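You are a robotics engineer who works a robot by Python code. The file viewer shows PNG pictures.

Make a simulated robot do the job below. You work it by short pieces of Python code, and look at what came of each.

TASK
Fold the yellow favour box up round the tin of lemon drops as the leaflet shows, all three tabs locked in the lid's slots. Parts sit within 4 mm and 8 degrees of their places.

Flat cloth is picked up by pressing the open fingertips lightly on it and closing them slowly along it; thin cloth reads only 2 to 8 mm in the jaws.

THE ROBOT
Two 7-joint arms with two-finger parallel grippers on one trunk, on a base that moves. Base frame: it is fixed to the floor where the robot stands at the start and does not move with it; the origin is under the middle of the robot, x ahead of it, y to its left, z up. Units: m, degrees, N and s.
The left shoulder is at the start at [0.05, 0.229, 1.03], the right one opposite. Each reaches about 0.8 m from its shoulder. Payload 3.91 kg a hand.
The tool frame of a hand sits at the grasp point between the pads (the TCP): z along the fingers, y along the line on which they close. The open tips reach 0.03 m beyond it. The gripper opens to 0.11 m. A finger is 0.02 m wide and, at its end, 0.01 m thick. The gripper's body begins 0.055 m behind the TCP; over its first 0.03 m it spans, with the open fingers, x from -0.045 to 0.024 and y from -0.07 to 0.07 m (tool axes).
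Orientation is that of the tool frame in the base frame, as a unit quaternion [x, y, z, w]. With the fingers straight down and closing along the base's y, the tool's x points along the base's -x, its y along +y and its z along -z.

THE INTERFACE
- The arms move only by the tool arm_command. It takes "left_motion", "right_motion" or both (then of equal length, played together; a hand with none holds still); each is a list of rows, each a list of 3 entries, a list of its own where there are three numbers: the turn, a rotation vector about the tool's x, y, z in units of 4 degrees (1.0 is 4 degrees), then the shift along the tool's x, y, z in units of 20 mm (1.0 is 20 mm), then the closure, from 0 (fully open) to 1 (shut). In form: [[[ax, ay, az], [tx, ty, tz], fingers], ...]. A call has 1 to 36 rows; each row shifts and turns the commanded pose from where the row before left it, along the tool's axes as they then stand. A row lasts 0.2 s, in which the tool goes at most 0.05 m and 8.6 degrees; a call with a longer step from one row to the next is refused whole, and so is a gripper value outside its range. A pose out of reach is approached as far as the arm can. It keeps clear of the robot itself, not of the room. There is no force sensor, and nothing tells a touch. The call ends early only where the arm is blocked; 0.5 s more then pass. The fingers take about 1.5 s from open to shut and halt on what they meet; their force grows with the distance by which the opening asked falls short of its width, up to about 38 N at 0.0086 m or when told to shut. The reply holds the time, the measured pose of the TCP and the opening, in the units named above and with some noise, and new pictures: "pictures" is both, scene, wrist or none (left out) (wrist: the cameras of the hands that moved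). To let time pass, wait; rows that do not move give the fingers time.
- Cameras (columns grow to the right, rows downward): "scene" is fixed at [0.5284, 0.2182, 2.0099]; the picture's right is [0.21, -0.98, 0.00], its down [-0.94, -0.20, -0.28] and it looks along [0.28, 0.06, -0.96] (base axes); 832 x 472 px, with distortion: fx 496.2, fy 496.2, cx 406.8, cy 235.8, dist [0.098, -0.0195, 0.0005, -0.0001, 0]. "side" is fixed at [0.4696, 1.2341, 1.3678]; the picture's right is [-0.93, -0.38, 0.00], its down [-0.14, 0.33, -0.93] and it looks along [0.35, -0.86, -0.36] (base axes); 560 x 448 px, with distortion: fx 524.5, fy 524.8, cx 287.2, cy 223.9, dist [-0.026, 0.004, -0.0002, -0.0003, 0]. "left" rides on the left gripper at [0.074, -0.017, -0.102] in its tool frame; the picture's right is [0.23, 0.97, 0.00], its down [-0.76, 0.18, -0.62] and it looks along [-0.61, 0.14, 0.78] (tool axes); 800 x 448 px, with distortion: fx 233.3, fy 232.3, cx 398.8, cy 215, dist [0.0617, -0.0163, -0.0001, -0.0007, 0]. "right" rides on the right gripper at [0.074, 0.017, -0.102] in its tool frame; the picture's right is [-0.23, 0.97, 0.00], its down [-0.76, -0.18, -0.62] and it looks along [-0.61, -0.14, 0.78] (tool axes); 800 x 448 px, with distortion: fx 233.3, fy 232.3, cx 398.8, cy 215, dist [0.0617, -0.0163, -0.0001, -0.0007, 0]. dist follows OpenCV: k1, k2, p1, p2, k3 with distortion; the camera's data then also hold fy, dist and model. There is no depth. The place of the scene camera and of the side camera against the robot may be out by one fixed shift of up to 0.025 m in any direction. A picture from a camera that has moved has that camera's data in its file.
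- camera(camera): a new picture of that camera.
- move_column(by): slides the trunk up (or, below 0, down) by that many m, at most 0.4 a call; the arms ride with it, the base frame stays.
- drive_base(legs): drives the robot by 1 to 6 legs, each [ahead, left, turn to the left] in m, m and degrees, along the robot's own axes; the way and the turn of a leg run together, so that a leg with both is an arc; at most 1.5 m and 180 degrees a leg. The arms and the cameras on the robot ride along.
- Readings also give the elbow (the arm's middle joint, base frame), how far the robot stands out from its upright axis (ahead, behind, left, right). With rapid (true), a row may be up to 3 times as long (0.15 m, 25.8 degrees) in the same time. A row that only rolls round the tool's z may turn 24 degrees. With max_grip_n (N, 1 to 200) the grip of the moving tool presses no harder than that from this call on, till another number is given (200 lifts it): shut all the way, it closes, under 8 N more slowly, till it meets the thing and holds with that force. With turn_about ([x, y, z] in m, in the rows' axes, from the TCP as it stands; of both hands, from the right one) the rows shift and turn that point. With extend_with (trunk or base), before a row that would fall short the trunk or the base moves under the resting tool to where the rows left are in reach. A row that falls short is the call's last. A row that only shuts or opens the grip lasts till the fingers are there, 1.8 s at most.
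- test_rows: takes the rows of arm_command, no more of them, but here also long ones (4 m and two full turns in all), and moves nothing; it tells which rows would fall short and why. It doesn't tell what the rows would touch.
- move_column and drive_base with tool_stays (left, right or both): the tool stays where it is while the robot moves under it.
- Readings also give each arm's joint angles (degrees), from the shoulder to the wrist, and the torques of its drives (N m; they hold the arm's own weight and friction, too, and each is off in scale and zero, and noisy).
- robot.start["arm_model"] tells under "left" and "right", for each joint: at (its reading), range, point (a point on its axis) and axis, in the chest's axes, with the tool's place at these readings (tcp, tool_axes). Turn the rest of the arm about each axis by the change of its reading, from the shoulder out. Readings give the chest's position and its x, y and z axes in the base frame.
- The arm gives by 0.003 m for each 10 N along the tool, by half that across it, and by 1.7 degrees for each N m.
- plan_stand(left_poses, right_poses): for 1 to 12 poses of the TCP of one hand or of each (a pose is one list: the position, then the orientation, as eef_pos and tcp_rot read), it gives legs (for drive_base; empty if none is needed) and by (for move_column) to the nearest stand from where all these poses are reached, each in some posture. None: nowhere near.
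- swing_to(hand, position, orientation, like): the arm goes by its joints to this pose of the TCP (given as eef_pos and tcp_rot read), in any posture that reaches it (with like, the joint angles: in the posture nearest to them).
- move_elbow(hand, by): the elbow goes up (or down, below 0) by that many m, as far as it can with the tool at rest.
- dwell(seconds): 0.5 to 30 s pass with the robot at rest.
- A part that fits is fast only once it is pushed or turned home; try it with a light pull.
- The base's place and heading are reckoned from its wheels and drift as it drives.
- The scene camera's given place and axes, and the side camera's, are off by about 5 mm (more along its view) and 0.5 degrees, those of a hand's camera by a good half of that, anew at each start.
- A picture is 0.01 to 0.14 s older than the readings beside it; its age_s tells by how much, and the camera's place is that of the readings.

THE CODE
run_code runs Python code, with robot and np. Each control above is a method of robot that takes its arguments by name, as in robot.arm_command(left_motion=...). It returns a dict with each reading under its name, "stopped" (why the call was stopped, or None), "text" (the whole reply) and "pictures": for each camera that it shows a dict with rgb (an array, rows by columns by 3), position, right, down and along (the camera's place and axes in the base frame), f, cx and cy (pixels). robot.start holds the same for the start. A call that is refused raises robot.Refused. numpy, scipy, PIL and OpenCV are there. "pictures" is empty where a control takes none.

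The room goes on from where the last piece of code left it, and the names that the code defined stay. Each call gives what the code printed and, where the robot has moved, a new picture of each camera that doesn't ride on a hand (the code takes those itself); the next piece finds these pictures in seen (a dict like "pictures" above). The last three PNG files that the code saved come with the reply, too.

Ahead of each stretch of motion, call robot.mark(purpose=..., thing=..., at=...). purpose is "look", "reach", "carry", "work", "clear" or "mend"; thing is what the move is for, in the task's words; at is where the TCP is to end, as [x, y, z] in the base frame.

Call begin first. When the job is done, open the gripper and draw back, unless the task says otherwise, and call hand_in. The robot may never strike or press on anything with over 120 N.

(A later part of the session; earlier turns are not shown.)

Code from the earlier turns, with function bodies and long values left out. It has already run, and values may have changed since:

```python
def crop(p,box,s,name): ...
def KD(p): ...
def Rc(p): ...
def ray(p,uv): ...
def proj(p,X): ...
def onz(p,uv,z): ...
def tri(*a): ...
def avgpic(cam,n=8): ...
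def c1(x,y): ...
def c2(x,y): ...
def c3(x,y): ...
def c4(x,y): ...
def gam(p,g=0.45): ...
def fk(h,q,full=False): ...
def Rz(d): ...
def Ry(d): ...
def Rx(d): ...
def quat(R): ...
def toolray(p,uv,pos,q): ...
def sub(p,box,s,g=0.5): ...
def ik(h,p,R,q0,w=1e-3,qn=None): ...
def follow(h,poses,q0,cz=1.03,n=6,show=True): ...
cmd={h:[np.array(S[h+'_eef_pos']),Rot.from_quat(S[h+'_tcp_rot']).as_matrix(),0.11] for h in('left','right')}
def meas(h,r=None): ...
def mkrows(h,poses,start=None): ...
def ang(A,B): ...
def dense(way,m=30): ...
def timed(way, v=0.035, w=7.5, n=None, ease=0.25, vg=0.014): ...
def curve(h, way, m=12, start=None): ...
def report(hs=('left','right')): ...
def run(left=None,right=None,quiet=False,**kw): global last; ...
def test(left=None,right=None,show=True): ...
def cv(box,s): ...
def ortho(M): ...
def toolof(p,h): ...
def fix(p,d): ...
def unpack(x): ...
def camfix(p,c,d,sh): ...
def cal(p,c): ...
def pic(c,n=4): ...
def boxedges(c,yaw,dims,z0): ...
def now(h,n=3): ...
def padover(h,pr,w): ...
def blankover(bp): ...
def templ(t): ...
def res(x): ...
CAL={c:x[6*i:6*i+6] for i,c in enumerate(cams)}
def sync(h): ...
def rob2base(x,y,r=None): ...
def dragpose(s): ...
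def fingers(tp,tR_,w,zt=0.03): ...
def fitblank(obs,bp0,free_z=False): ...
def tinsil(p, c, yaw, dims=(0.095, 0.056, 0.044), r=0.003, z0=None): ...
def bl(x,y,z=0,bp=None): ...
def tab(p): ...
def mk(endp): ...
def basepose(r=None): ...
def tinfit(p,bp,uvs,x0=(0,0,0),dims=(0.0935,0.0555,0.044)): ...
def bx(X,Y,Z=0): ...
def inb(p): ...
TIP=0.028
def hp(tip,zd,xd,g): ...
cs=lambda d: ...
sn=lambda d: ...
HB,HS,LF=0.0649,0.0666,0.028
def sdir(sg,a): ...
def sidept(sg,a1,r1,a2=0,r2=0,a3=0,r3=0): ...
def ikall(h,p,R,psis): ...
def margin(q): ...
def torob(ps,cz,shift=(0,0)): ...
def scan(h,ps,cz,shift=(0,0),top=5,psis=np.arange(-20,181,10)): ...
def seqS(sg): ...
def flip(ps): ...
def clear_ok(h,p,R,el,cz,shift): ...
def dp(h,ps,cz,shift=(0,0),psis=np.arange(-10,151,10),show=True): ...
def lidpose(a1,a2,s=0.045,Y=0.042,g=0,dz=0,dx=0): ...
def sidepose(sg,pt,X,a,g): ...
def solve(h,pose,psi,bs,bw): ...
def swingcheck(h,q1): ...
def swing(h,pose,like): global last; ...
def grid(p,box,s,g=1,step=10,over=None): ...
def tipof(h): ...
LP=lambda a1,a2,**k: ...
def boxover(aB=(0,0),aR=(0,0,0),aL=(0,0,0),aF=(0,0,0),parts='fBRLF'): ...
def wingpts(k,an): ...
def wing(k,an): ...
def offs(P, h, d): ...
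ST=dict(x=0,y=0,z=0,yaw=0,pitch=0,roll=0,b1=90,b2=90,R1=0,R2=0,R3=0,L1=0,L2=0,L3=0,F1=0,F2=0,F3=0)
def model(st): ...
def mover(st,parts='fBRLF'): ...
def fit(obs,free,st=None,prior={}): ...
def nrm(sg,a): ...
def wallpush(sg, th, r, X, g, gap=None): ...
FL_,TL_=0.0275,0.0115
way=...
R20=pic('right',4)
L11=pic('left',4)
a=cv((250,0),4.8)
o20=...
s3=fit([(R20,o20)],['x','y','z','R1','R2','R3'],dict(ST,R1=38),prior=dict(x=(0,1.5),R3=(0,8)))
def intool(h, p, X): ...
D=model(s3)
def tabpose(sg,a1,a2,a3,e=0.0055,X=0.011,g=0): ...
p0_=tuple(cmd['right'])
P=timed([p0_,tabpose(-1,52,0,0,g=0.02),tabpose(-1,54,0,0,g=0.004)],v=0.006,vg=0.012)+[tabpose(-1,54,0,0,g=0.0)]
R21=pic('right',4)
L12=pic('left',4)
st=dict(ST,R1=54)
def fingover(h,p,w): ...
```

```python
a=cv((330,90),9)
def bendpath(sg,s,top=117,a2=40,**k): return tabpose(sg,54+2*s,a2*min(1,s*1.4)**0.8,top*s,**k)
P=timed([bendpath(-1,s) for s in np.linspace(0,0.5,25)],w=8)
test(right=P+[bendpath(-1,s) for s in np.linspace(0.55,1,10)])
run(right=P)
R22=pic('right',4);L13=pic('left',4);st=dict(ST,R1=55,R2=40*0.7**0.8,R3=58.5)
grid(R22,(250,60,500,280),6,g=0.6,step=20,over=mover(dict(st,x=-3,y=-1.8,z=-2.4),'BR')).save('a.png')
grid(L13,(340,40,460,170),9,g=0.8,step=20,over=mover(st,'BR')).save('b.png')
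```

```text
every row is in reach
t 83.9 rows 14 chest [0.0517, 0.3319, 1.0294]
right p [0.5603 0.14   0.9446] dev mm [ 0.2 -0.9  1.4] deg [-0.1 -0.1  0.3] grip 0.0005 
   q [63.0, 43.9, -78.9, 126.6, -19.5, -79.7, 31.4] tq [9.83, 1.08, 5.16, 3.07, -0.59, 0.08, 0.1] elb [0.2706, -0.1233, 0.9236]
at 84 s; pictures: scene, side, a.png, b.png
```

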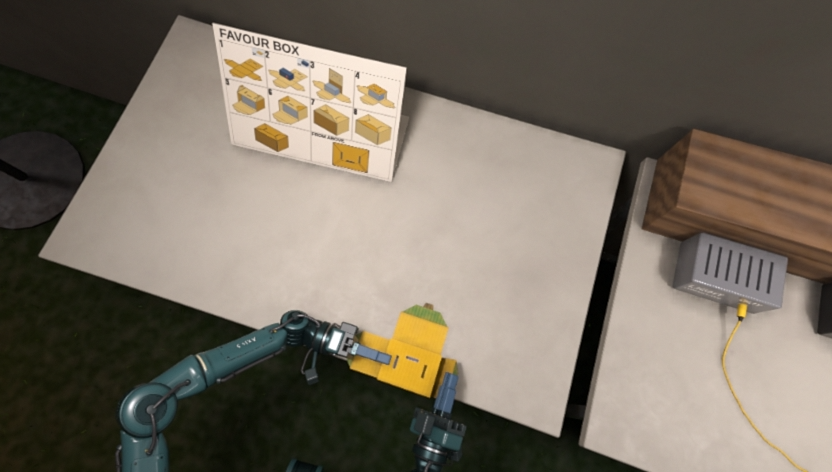

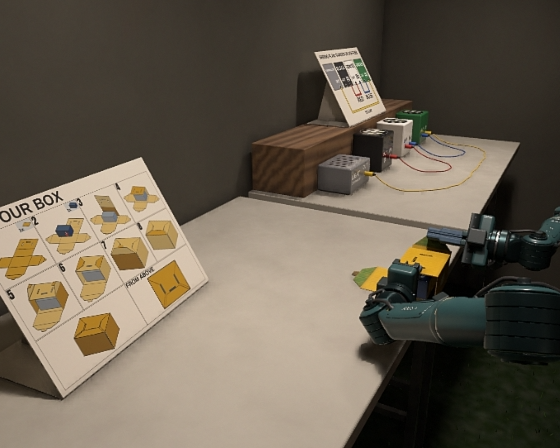

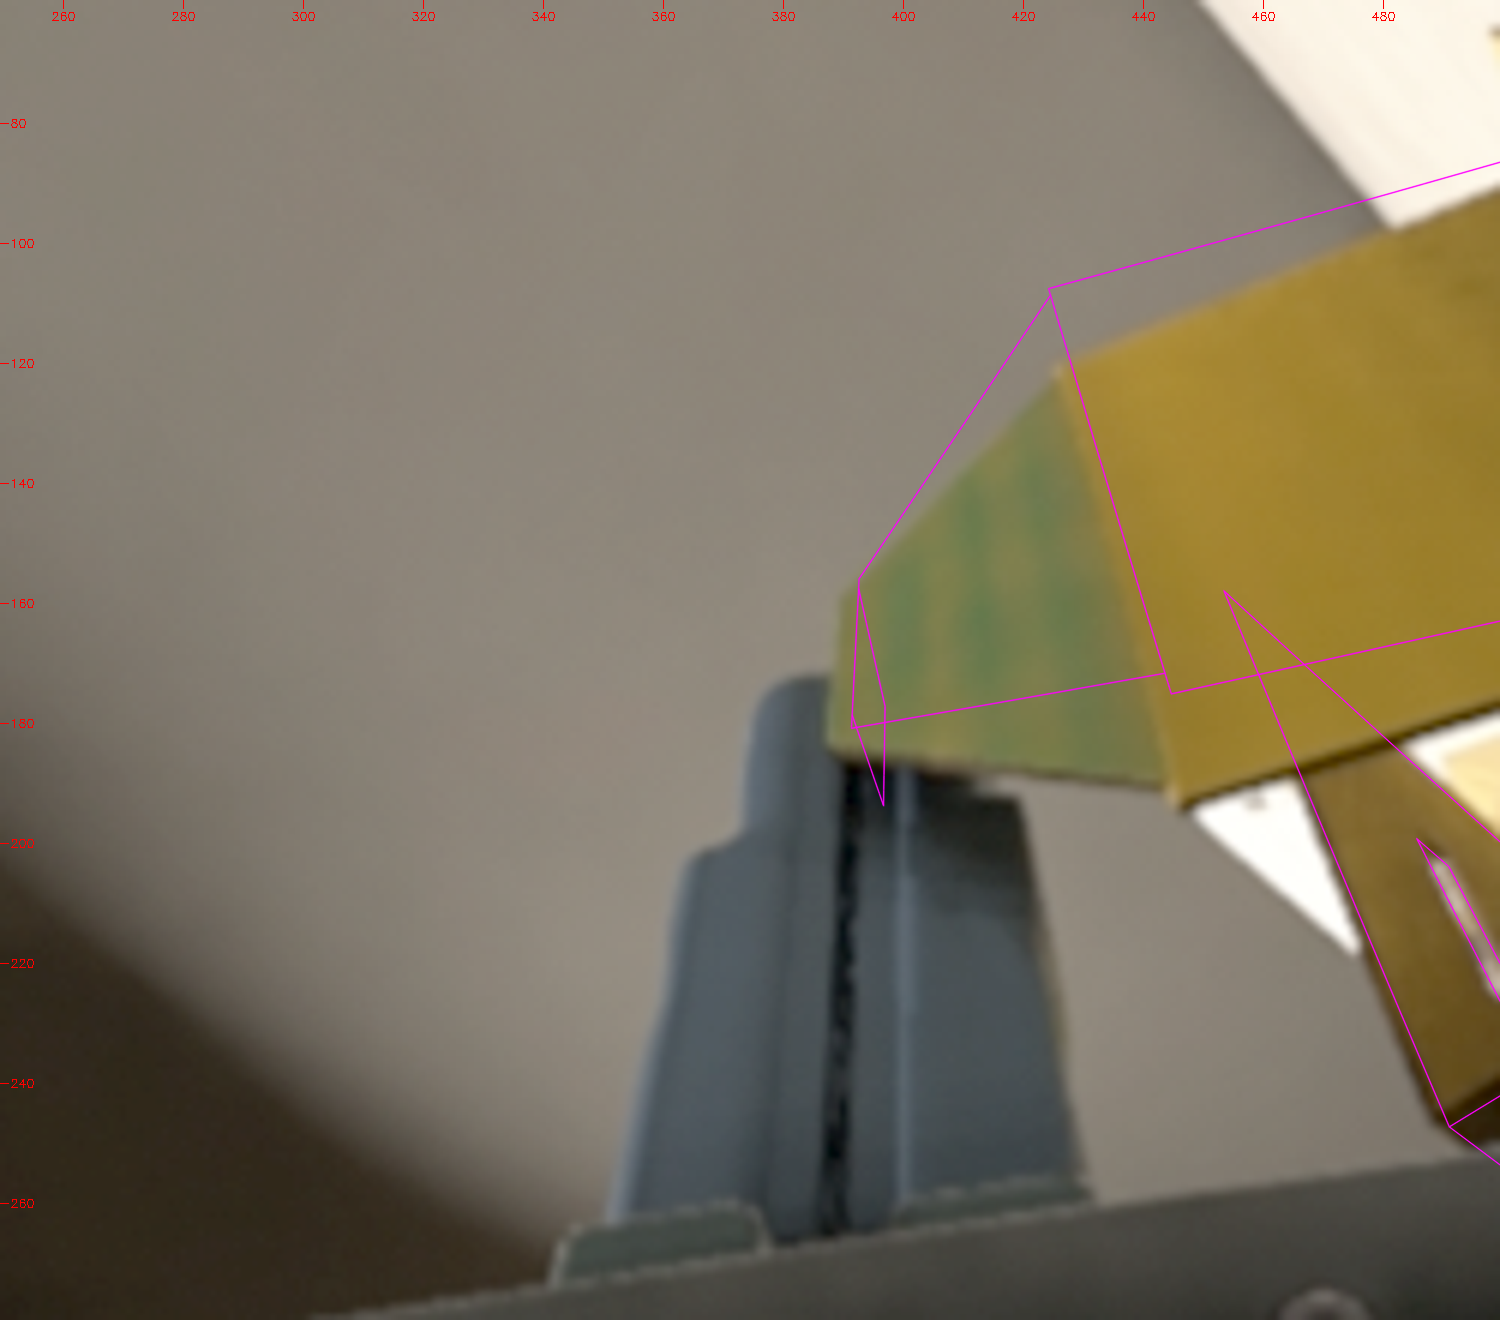

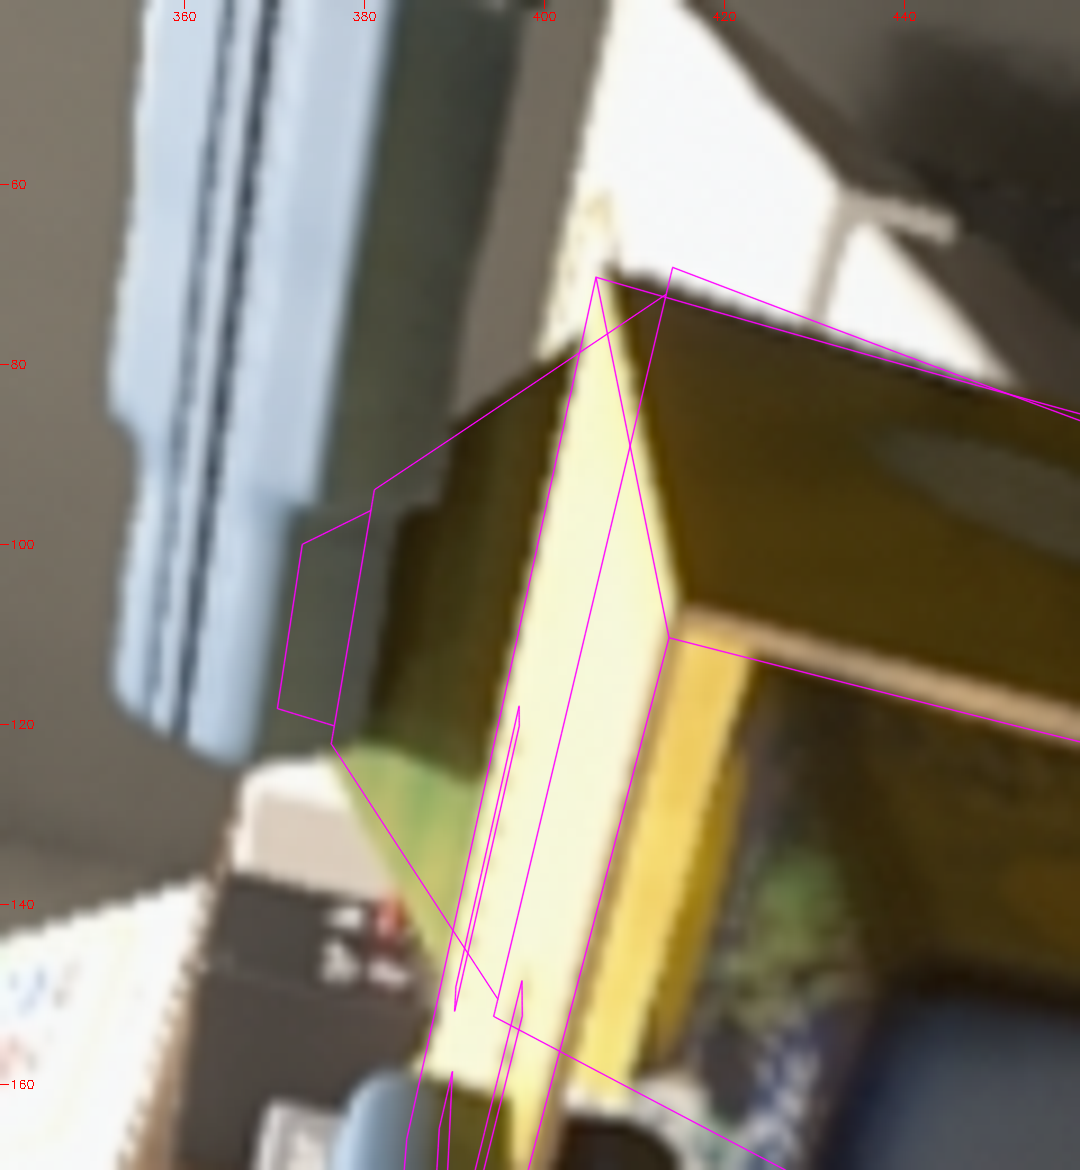

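```python
grid(R22,(360,0,760,300),4.4,g=0.6,step=20).save('a.png')
a=cv((250,60),6)
o22={'Rw+':a(1056,367),'Rw-':a(1175,805),'Rf+':a(842,597),'Rf-':a(826,745),'Btr':a(1440,1125)}
s4=fit([(R22,o22)],['x','y','z','R1','R2'],dict(ST,R1=55,R2=30),prior=dict(x=(-2.5,1.5)))
D=model(s4);print([intool('right',R22,D[k]) for k in('Rb-','Rb+')], 'tab bend',55+40*0.7**0.8+58.5-s4['R1']-s4['R2'])
grid(R22,(360,0,760,300),4.4,g=0.6,step=20,over=mover(dict(s4,R3=143.6-s4['R1']-s4['R2']),'fBR')).save('a.png')
```

```text
rms 0.6 x=-1.8±0.7 y=-1.2±0.9 z=-1.3±0.5 R1=61.3±0.6 R2=9.1±1.1
[array([15.1828, -0.8697,  3.9152]), array([15.2443, -0.8462, 28.5151])] tab bend 73.10535256849073
at 84 s; pictures: a.png
```

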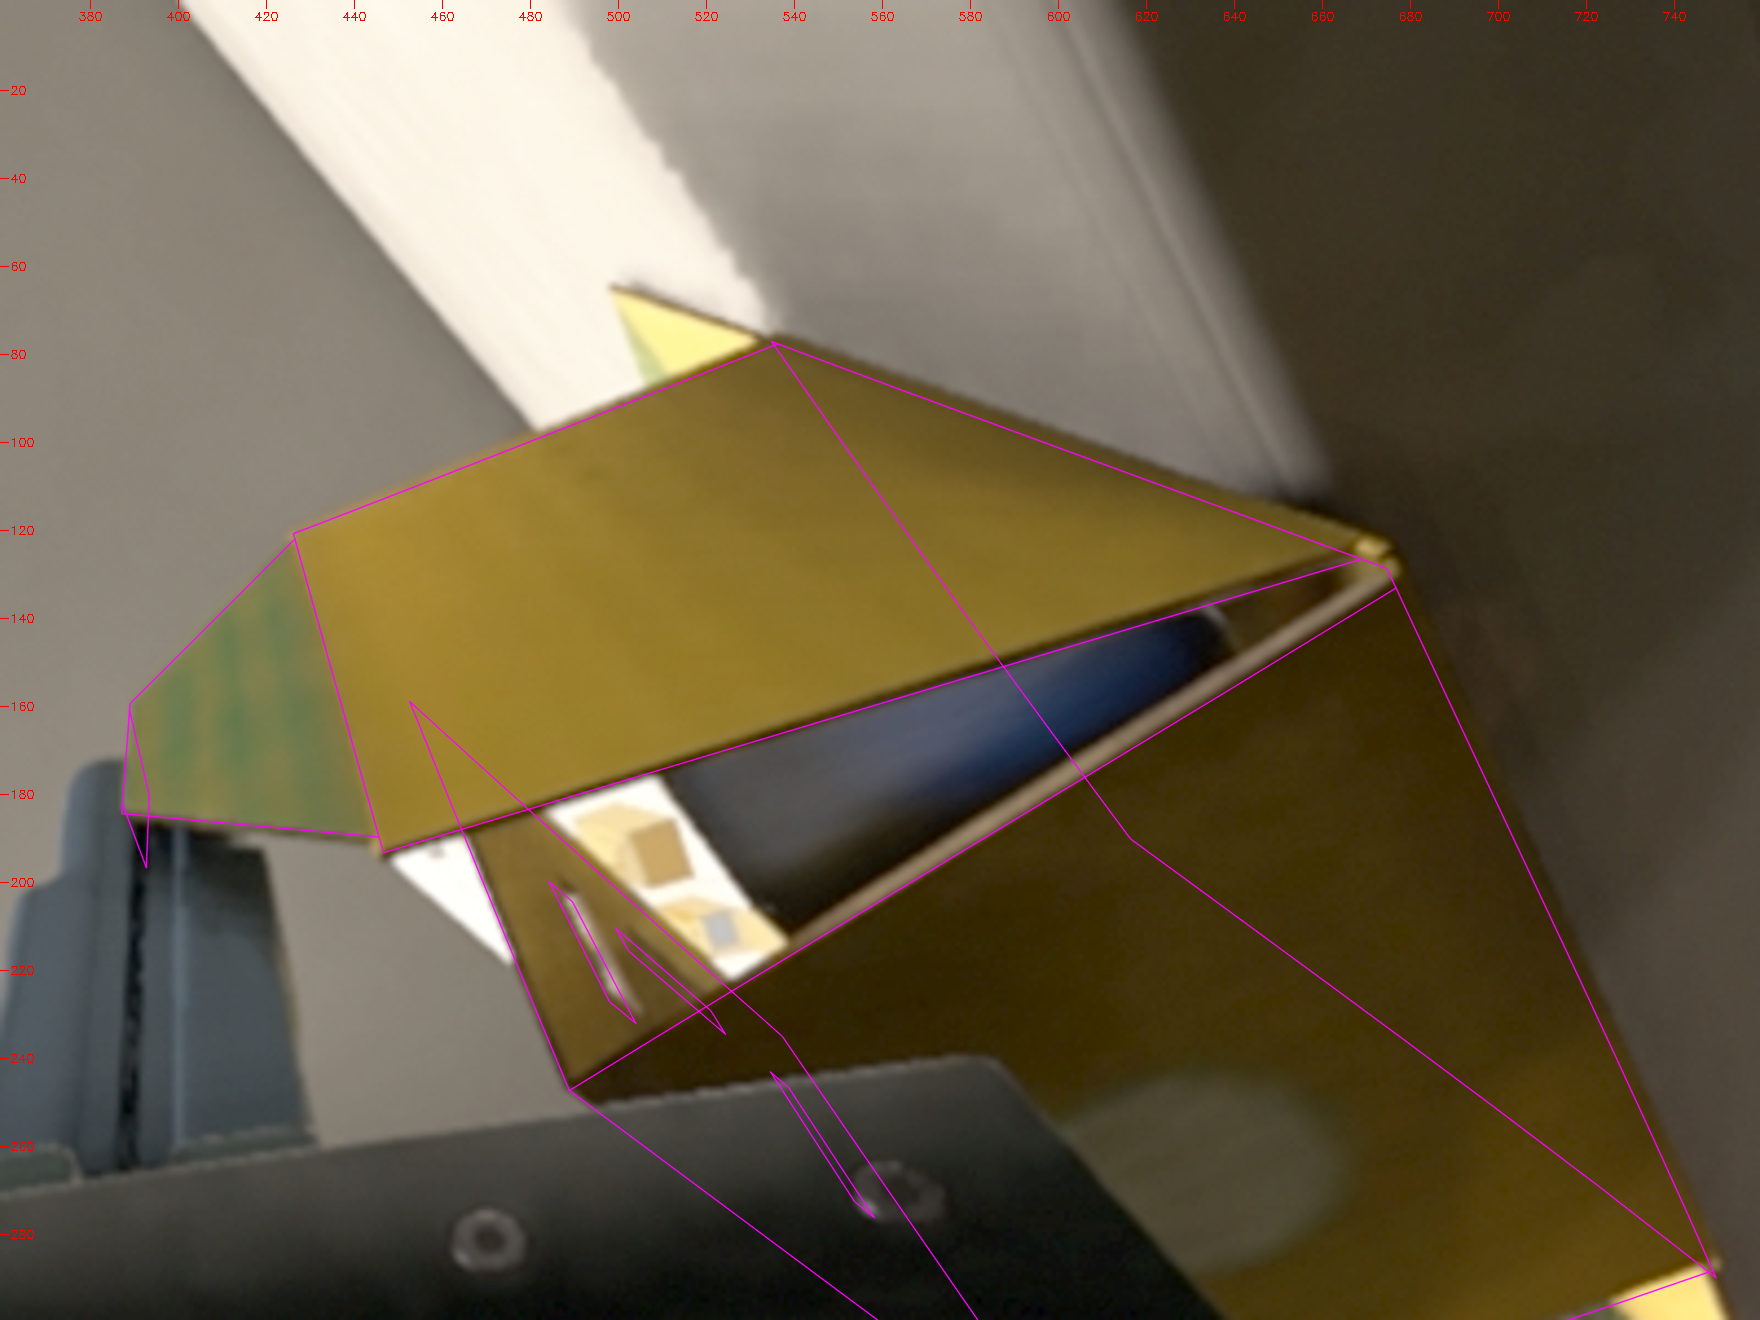

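```python
import inspect
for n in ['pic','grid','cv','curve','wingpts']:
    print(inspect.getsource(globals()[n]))
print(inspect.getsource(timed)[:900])
pr=pic('right',3);pl=pic('left',3);ps=pic('scene',3);pd=pic('side',3)
from PIL import Image
Image.fromarray(pr['rgb'].astype(np.uint8)).resize((1600,896),Image.LANCZOS).save('a.png')
Image.fromarray(pl['rgb'].astype(np.uint8)).resize((1600,896),Image.LANCZOS).save('b.png')
Image.fromarray(ps['rgb'].astype(np.uint8)).resize((1664,944),Image.LANCZOS).save('c.png')
```

```text
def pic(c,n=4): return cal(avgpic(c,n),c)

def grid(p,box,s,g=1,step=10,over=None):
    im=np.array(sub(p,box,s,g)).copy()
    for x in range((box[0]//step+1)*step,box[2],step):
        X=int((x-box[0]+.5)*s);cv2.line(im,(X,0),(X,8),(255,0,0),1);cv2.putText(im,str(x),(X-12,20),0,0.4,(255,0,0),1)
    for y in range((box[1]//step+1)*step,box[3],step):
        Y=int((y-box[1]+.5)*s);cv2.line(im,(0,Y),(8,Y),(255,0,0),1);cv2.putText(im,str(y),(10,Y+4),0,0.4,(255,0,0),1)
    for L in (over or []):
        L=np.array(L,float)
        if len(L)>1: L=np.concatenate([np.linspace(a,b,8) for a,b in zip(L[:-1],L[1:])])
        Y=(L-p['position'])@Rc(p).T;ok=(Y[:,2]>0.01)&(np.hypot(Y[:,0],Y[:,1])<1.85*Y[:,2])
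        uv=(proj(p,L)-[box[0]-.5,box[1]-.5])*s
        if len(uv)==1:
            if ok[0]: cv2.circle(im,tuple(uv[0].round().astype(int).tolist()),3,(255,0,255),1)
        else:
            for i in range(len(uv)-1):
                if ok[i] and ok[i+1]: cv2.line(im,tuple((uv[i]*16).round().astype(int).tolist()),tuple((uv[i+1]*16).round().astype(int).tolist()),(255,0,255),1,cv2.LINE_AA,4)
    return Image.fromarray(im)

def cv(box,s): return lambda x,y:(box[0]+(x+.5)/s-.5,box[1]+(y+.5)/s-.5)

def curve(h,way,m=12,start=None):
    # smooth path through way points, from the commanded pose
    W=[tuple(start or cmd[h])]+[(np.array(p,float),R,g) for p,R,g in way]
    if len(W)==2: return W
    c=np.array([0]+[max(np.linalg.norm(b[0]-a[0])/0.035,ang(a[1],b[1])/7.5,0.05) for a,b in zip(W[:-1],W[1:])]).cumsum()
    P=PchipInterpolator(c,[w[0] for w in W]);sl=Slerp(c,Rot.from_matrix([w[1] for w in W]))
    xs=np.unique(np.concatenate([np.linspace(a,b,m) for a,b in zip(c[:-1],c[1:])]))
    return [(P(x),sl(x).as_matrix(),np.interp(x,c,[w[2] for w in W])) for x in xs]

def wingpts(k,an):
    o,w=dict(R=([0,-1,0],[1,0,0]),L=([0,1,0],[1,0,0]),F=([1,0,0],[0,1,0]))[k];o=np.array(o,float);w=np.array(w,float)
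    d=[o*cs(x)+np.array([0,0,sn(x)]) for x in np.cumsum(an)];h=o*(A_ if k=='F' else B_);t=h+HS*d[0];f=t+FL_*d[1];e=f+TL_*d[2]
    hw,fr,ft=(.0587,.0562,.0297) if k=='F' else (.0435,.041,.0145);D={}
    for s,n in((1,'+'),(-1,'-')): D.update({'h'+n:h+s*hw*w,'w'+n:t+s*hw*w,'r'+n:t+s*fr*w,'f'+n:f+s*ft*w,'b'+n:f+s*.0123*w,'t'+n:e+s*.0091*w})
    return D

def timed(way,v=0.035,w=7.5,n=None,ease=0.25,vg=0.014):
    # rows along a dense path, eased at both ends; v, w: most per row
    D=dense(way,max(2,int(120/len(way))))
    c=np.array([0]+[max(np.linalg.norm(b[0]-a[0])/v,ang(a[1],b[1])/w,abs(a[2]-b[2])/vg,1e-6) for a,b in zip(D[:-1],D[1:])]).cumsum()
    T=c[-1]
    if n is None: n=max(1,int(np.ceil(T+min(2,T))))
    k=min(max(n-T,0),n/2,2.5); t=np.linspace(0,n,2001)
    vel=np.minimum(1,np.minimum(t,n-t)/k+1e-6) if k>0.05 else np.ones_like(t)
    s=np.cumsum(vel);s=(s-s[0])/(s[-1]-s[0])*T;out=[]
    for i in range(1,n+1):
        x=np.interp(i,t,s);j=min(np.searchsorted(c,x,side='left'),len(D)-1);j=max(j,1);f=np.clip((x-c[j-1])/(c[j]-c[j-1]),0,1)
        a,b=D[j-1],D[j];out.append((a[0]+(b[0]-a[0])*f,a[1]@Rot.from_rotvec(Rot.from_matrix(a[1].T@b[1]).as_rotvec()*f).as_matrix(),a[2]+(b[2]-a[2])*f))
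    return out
at 84 s; pictures: a.png, b.png, c.png
```

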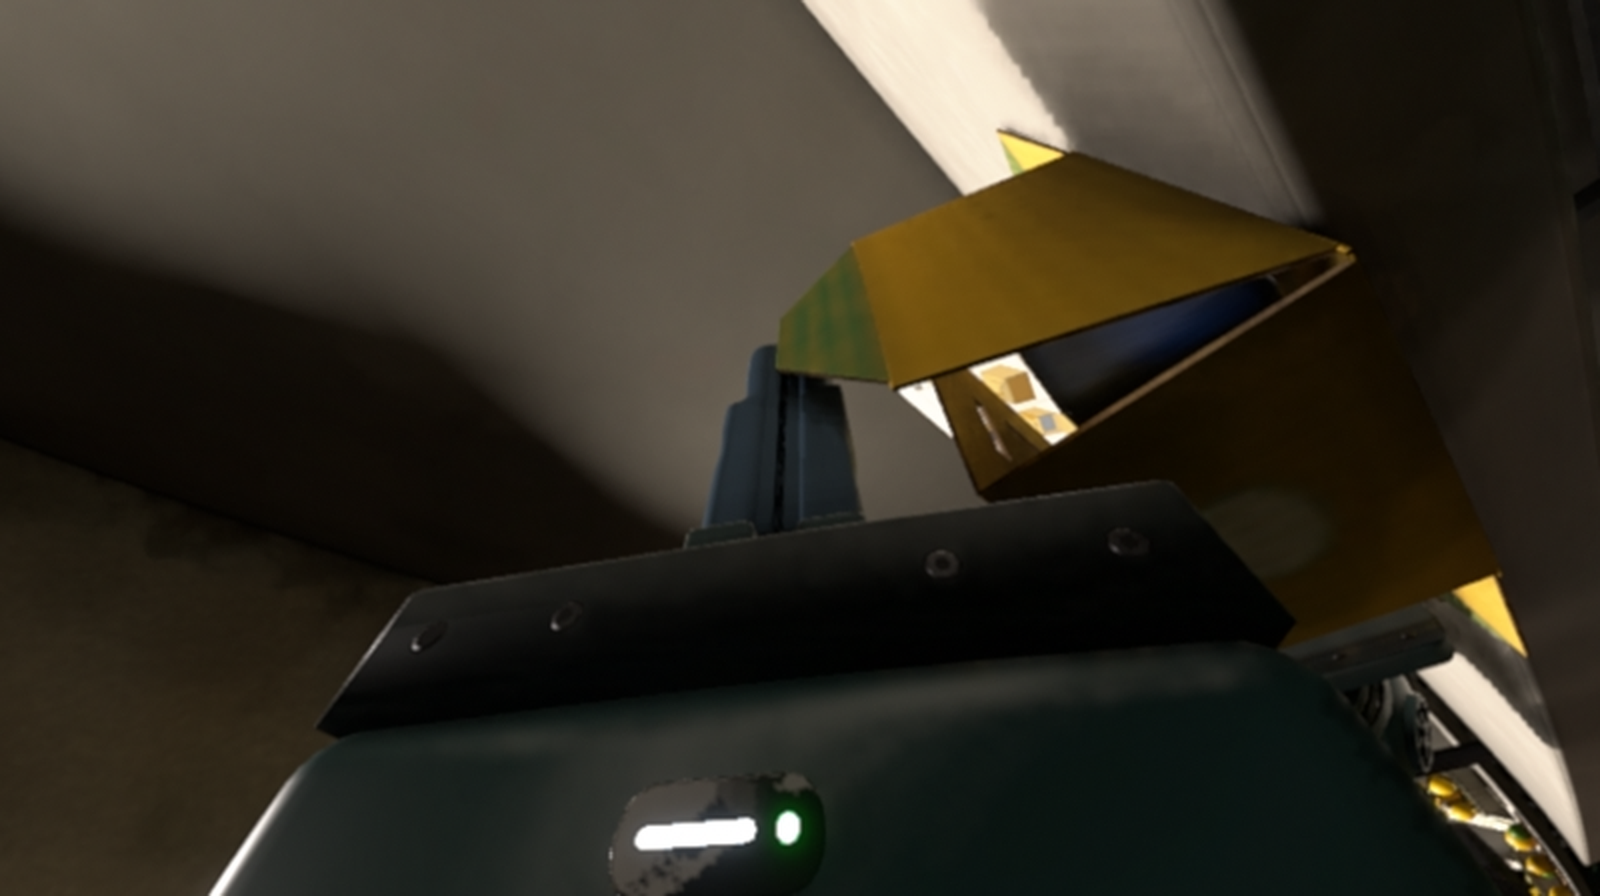

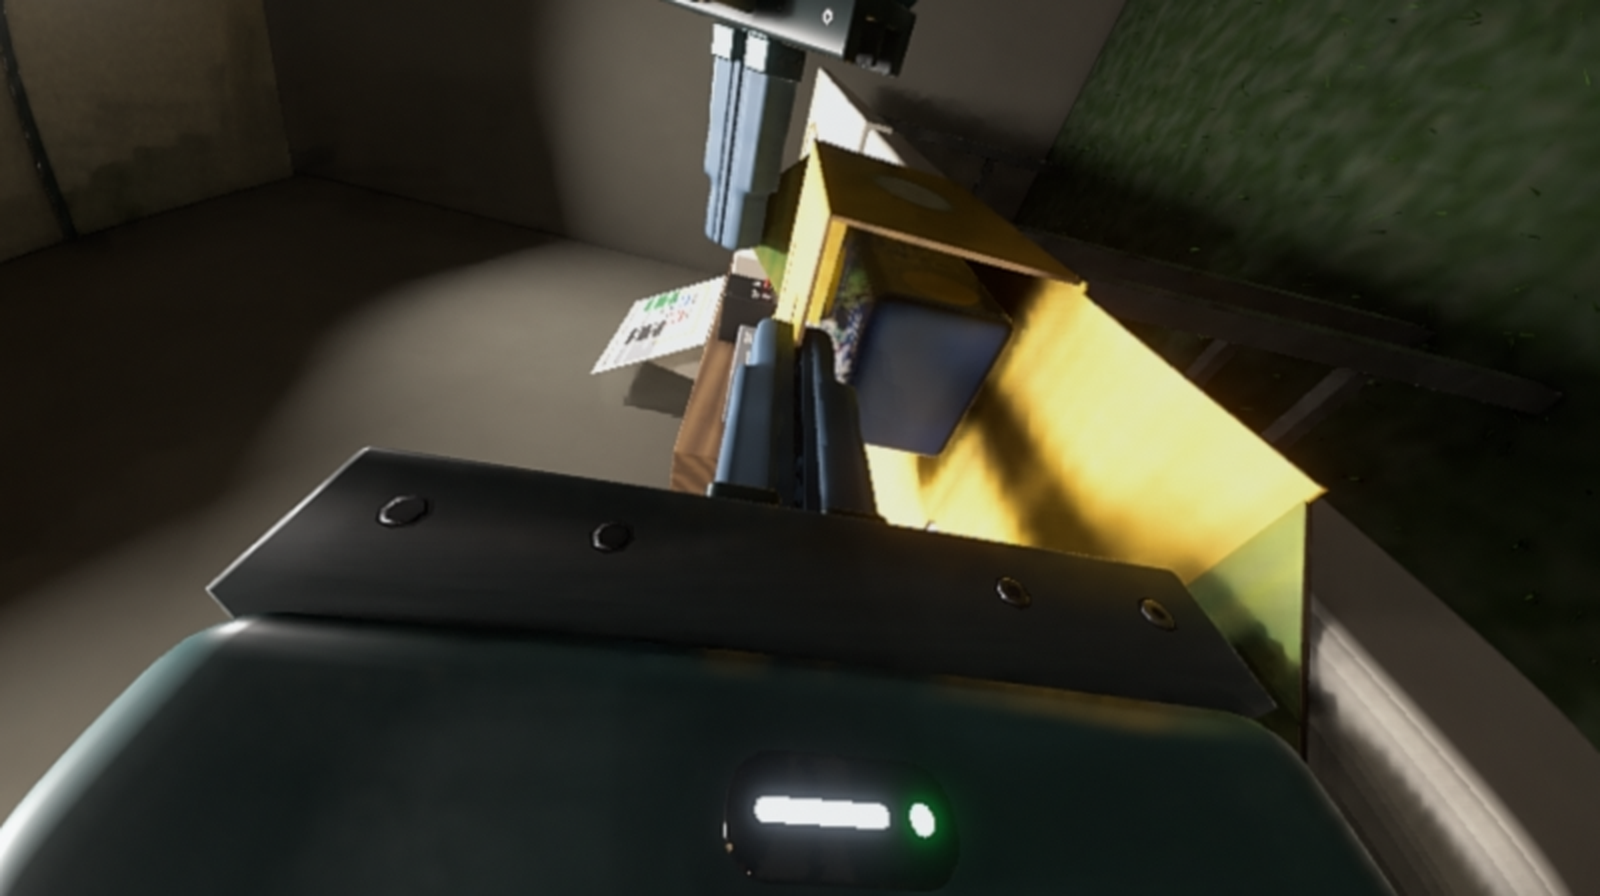

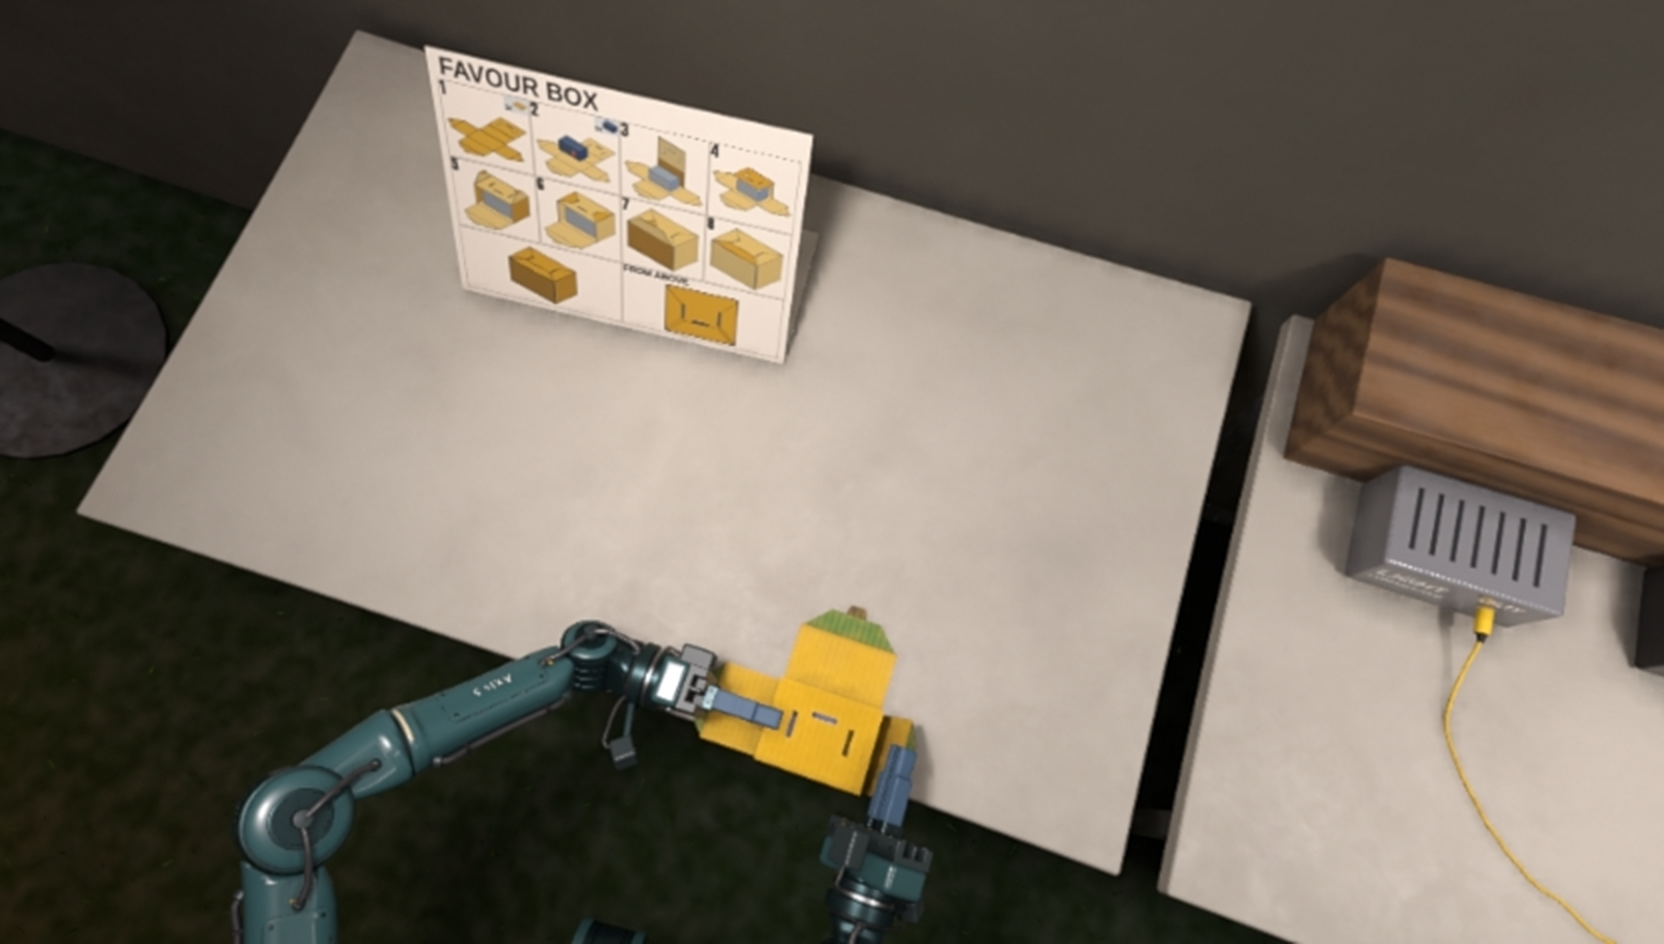

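```python
way=[tabpose(-1,55+s,30.07+9.93*min(1,s*2),58.5+(104-58.5)*s) for s in np.linspace(0,1,13)]
P=timed([tuple(cmd['right'])]+way[1:],v=0.01,w=6)
print(len(P));test(right=P)
robot.mark(purpose='work',thing='right tab of the favour box',at=P[-1][0].tolist())
run(right=P)
pr=pic('right',4);pl=pic('left',4)
grid(pr,(330,20,760,340),3.5,g=1.6,step=20).save('a.png')
grid(pl,(300,0,560,200),5,g=1.3,step=20).save('b.png')
```

```text
12
every row is in reach
t 86.6 rows 12 chest [0.0537, 0.3322, 1.031]
right p [0.561 0.15  0.929] dev mm [ 0.1  0.9 -0.3] deg [ 0.1 -0.1  0.2] grip 0.0005 
   q [75.3, 42.5, -95.4, 125.0, -18.5, -83.7, -13.8] tq [12.61, 1.18, 5.86, 2.4, -1.11, -0.42, -0.11] elb [0.2903, -0.1182, 0.9655]
at 87 s; pictures: scene, side, a.png, b.png
```

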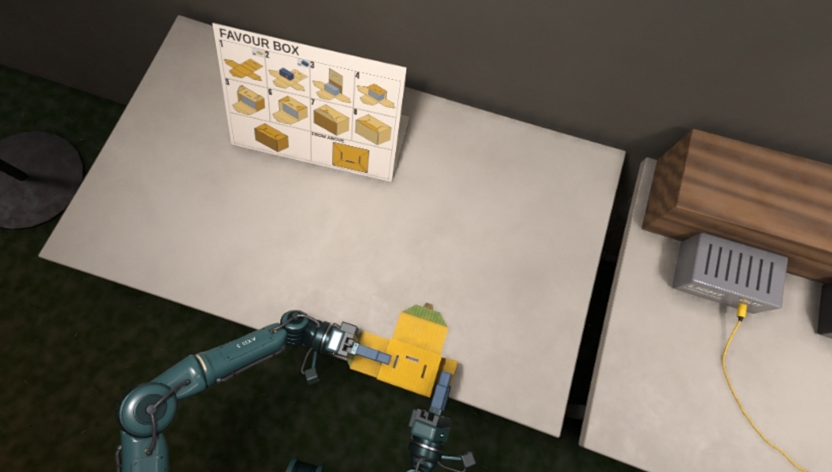

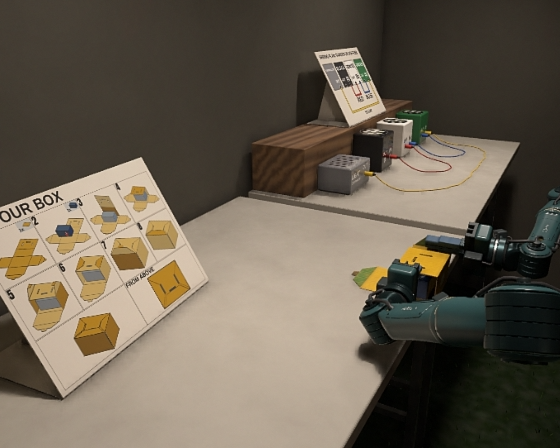

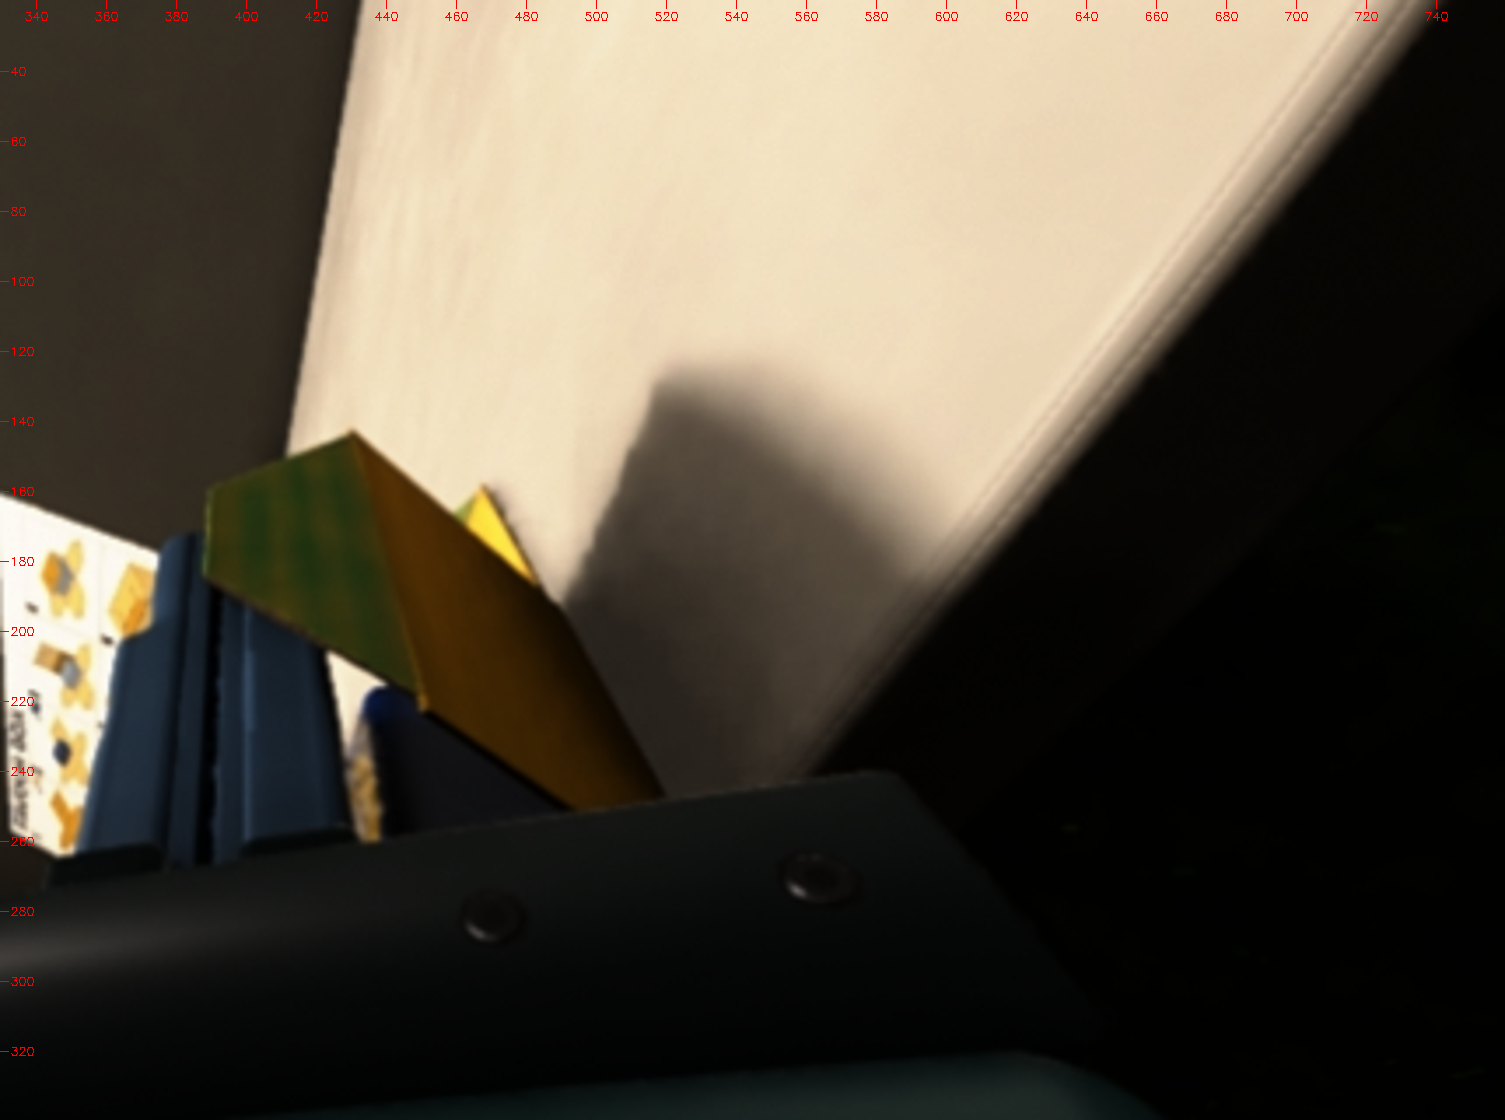

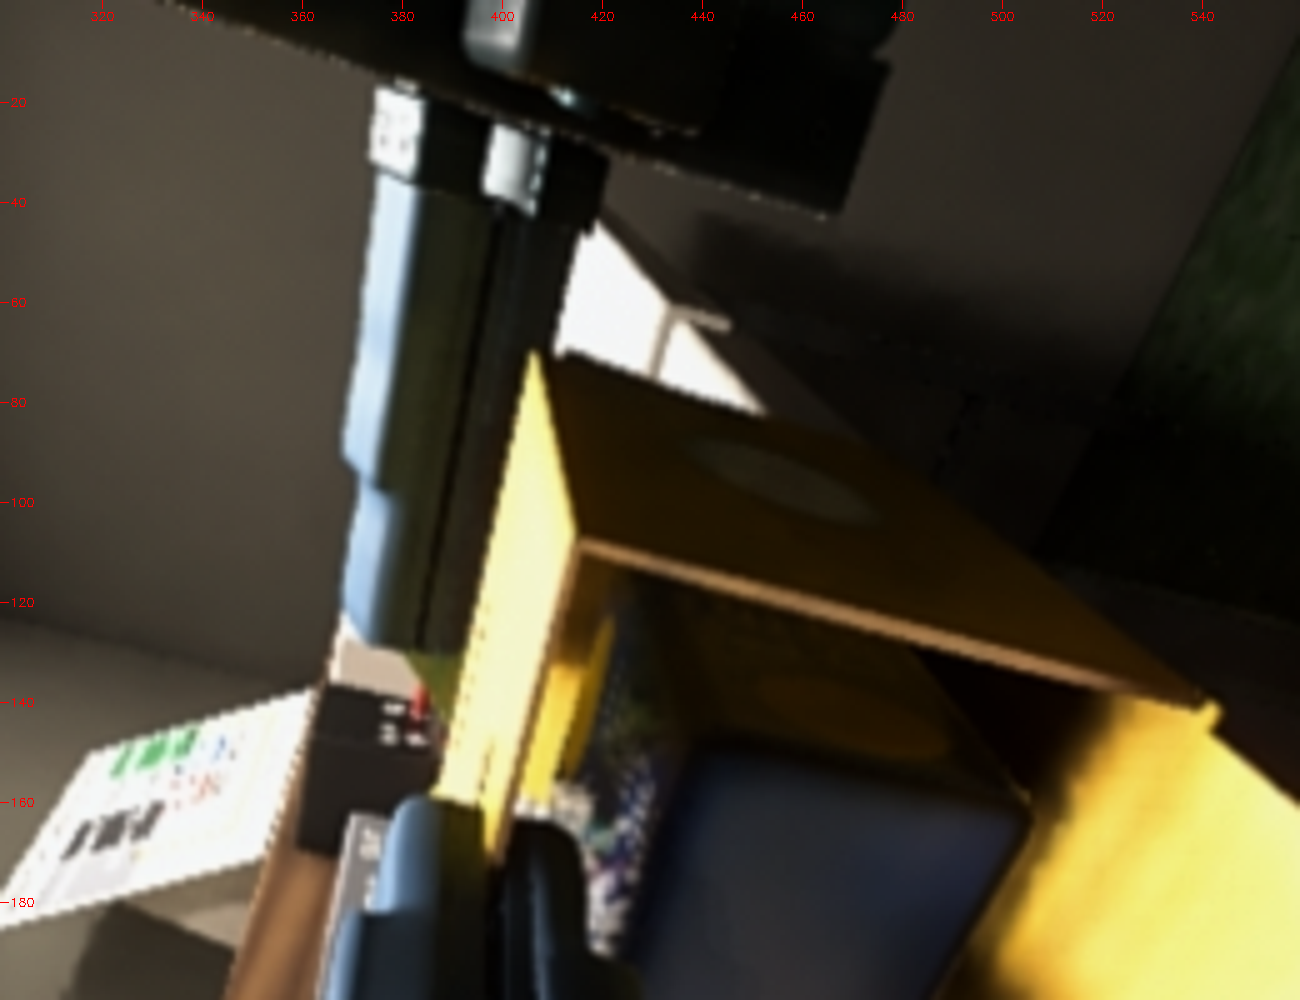

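```python
c=cv((330,20,760,340),3.5)
o={'Rf+':c(209,491),'Rf-':c(204,574),'Rw+':c(353,430),'Rw-':c(424,711),'Rh+':c(561,606),'Fw-':c(483,485)}
st=fit([(pr,o)],['x','y','z','R1','R2'],dict(ST,R1=58,R2=30,R3=110),prior={'x':(0,3),'y':(0,3),'z':(0,3)})
D=model(st)
for k in ['Rf+','Rf-','Rw+','Rw-','Rr+','Rr-']: print(k,intool('right',pr,D[k]).round(1))
tp,Rb=tipof('right');a=np.degrees(np.arctan2(-Rb[2,0],Rb[1,0]))%360;print(tp,a,a-st['R1']-st['R2'])
grid(pr,(330,100,600,300),5,g=1.6,step=20,over=mover(dict(st,R3=a-st['R1']-st['R2']),'RF')).save('a.png')
```

```text
rms 0.51 x=-1.4±0.8 y=-0.8±0.5 z=-1.7±0.4 R1=57.8±0.5 R2=37.1±1.1
Rf+ [14.8 -0.6 31.5]
Rf- [14.7 -0.7  2.5]
Rw+ [ 7.7 26.1 60.4]
Rw- [  7.4  25.8 -26.6]
Rr+ [ 7.7 26.1 57.9]
Rr- [  7.4  25.8 -24.1]
[  9.5724 -80.9401  76.4059] 199.9916333104219 105.09145316862333
at 87 s; pictures: a.png
```

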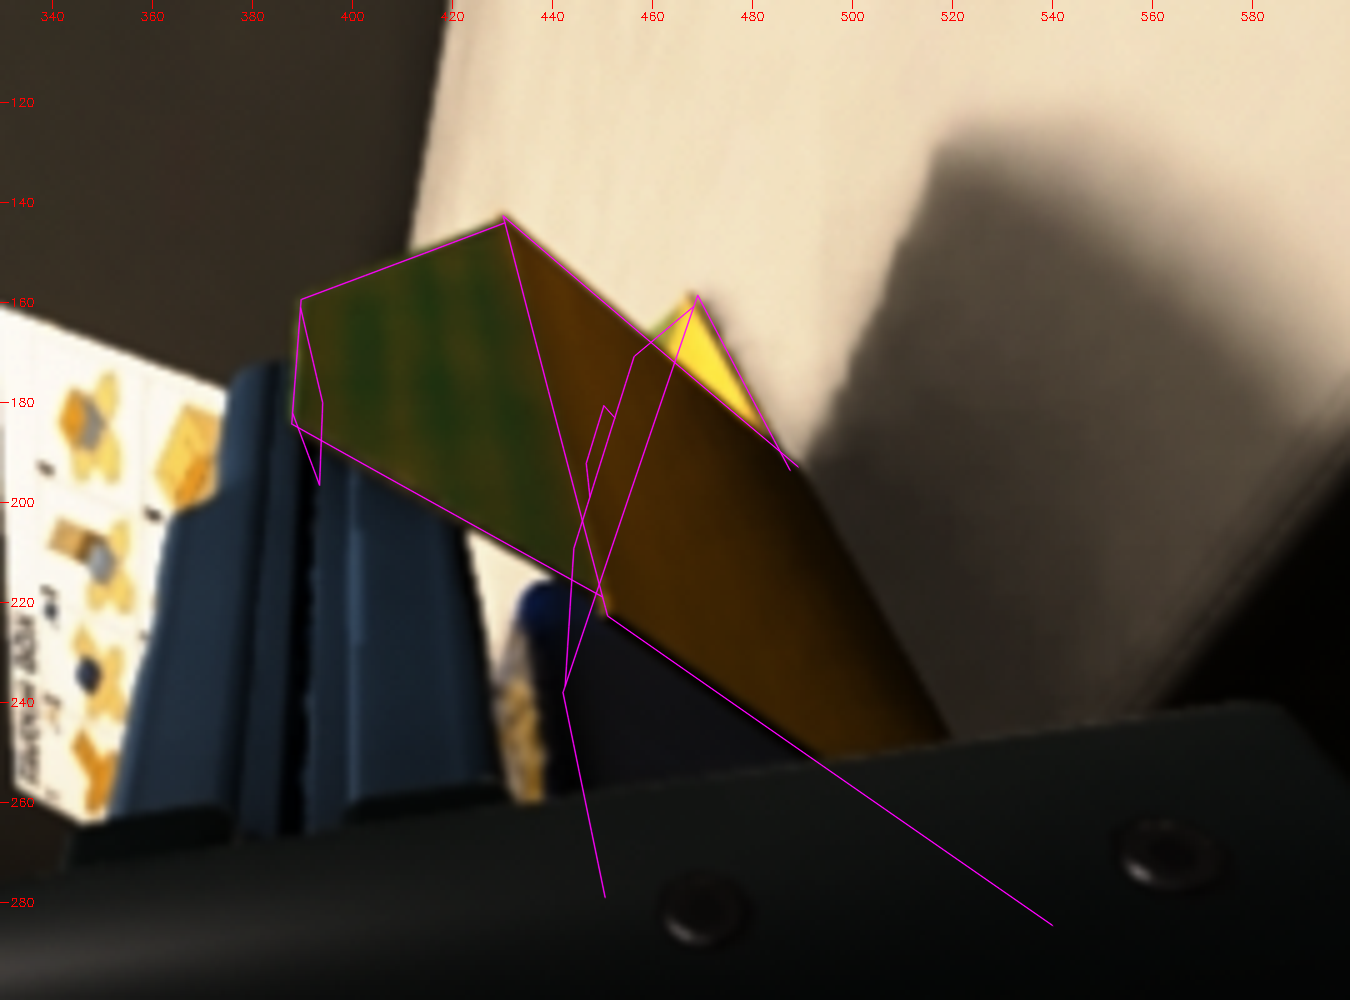

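```python
OFF={-1:np.array([0,0.0009,-0.0022]),1:np.zeros(3)}
def sh(pose,d): return (pose[0]+bx(*d)-bx(0,0,0),pose[1],pose[2])
def TP(sg,a1,a2,a3,**k): return sh(tabpose(sg,a1,a2,a3,**k),OFF[sg])
way=[TP(-1,56-15*s,34-15*s,102-17*s,e=0.0048) for s in np.linspace(0,1,6)]
P=timed(curve('right',way),v=0.012,w=7)
P+=[(P[-1][0],P[-1][1],0.008)]
print(len(P));test(right=P)
robot.mark(purpose='work',thing='right tab of the favour box',at=P[-1][0].tolist())
run(right=P)
pr=pic('right',4);pl=pic('left',4)
grid(pr,(330,60,760,340),3.5,g=1.6,step=20).save('a.png')
grid(pl,(300,0,560,200),5,g=1.3,step=20).save('b.png')
```

```text
11
every row is in reach
t 89.0 rows 11 chest [0.0527, 0.3322, 1.0301]
right p [0.5571 0.1172 0.9272] dev mm [-0.6 -0.9  1.4] deg [-0.2  0.1  0.2] grip 0.0087 
   q [61.6, 48.7, -80.5, 126.8, -21.6, -76.1, 33.5] tq [10.97, 1.21, 5.38, 3.76, -0.74, -0.13, -0.03] elb [0.249, -0.1392, 0.9287]
at 89 s; pictures: scene, side, a.png, b.png
```

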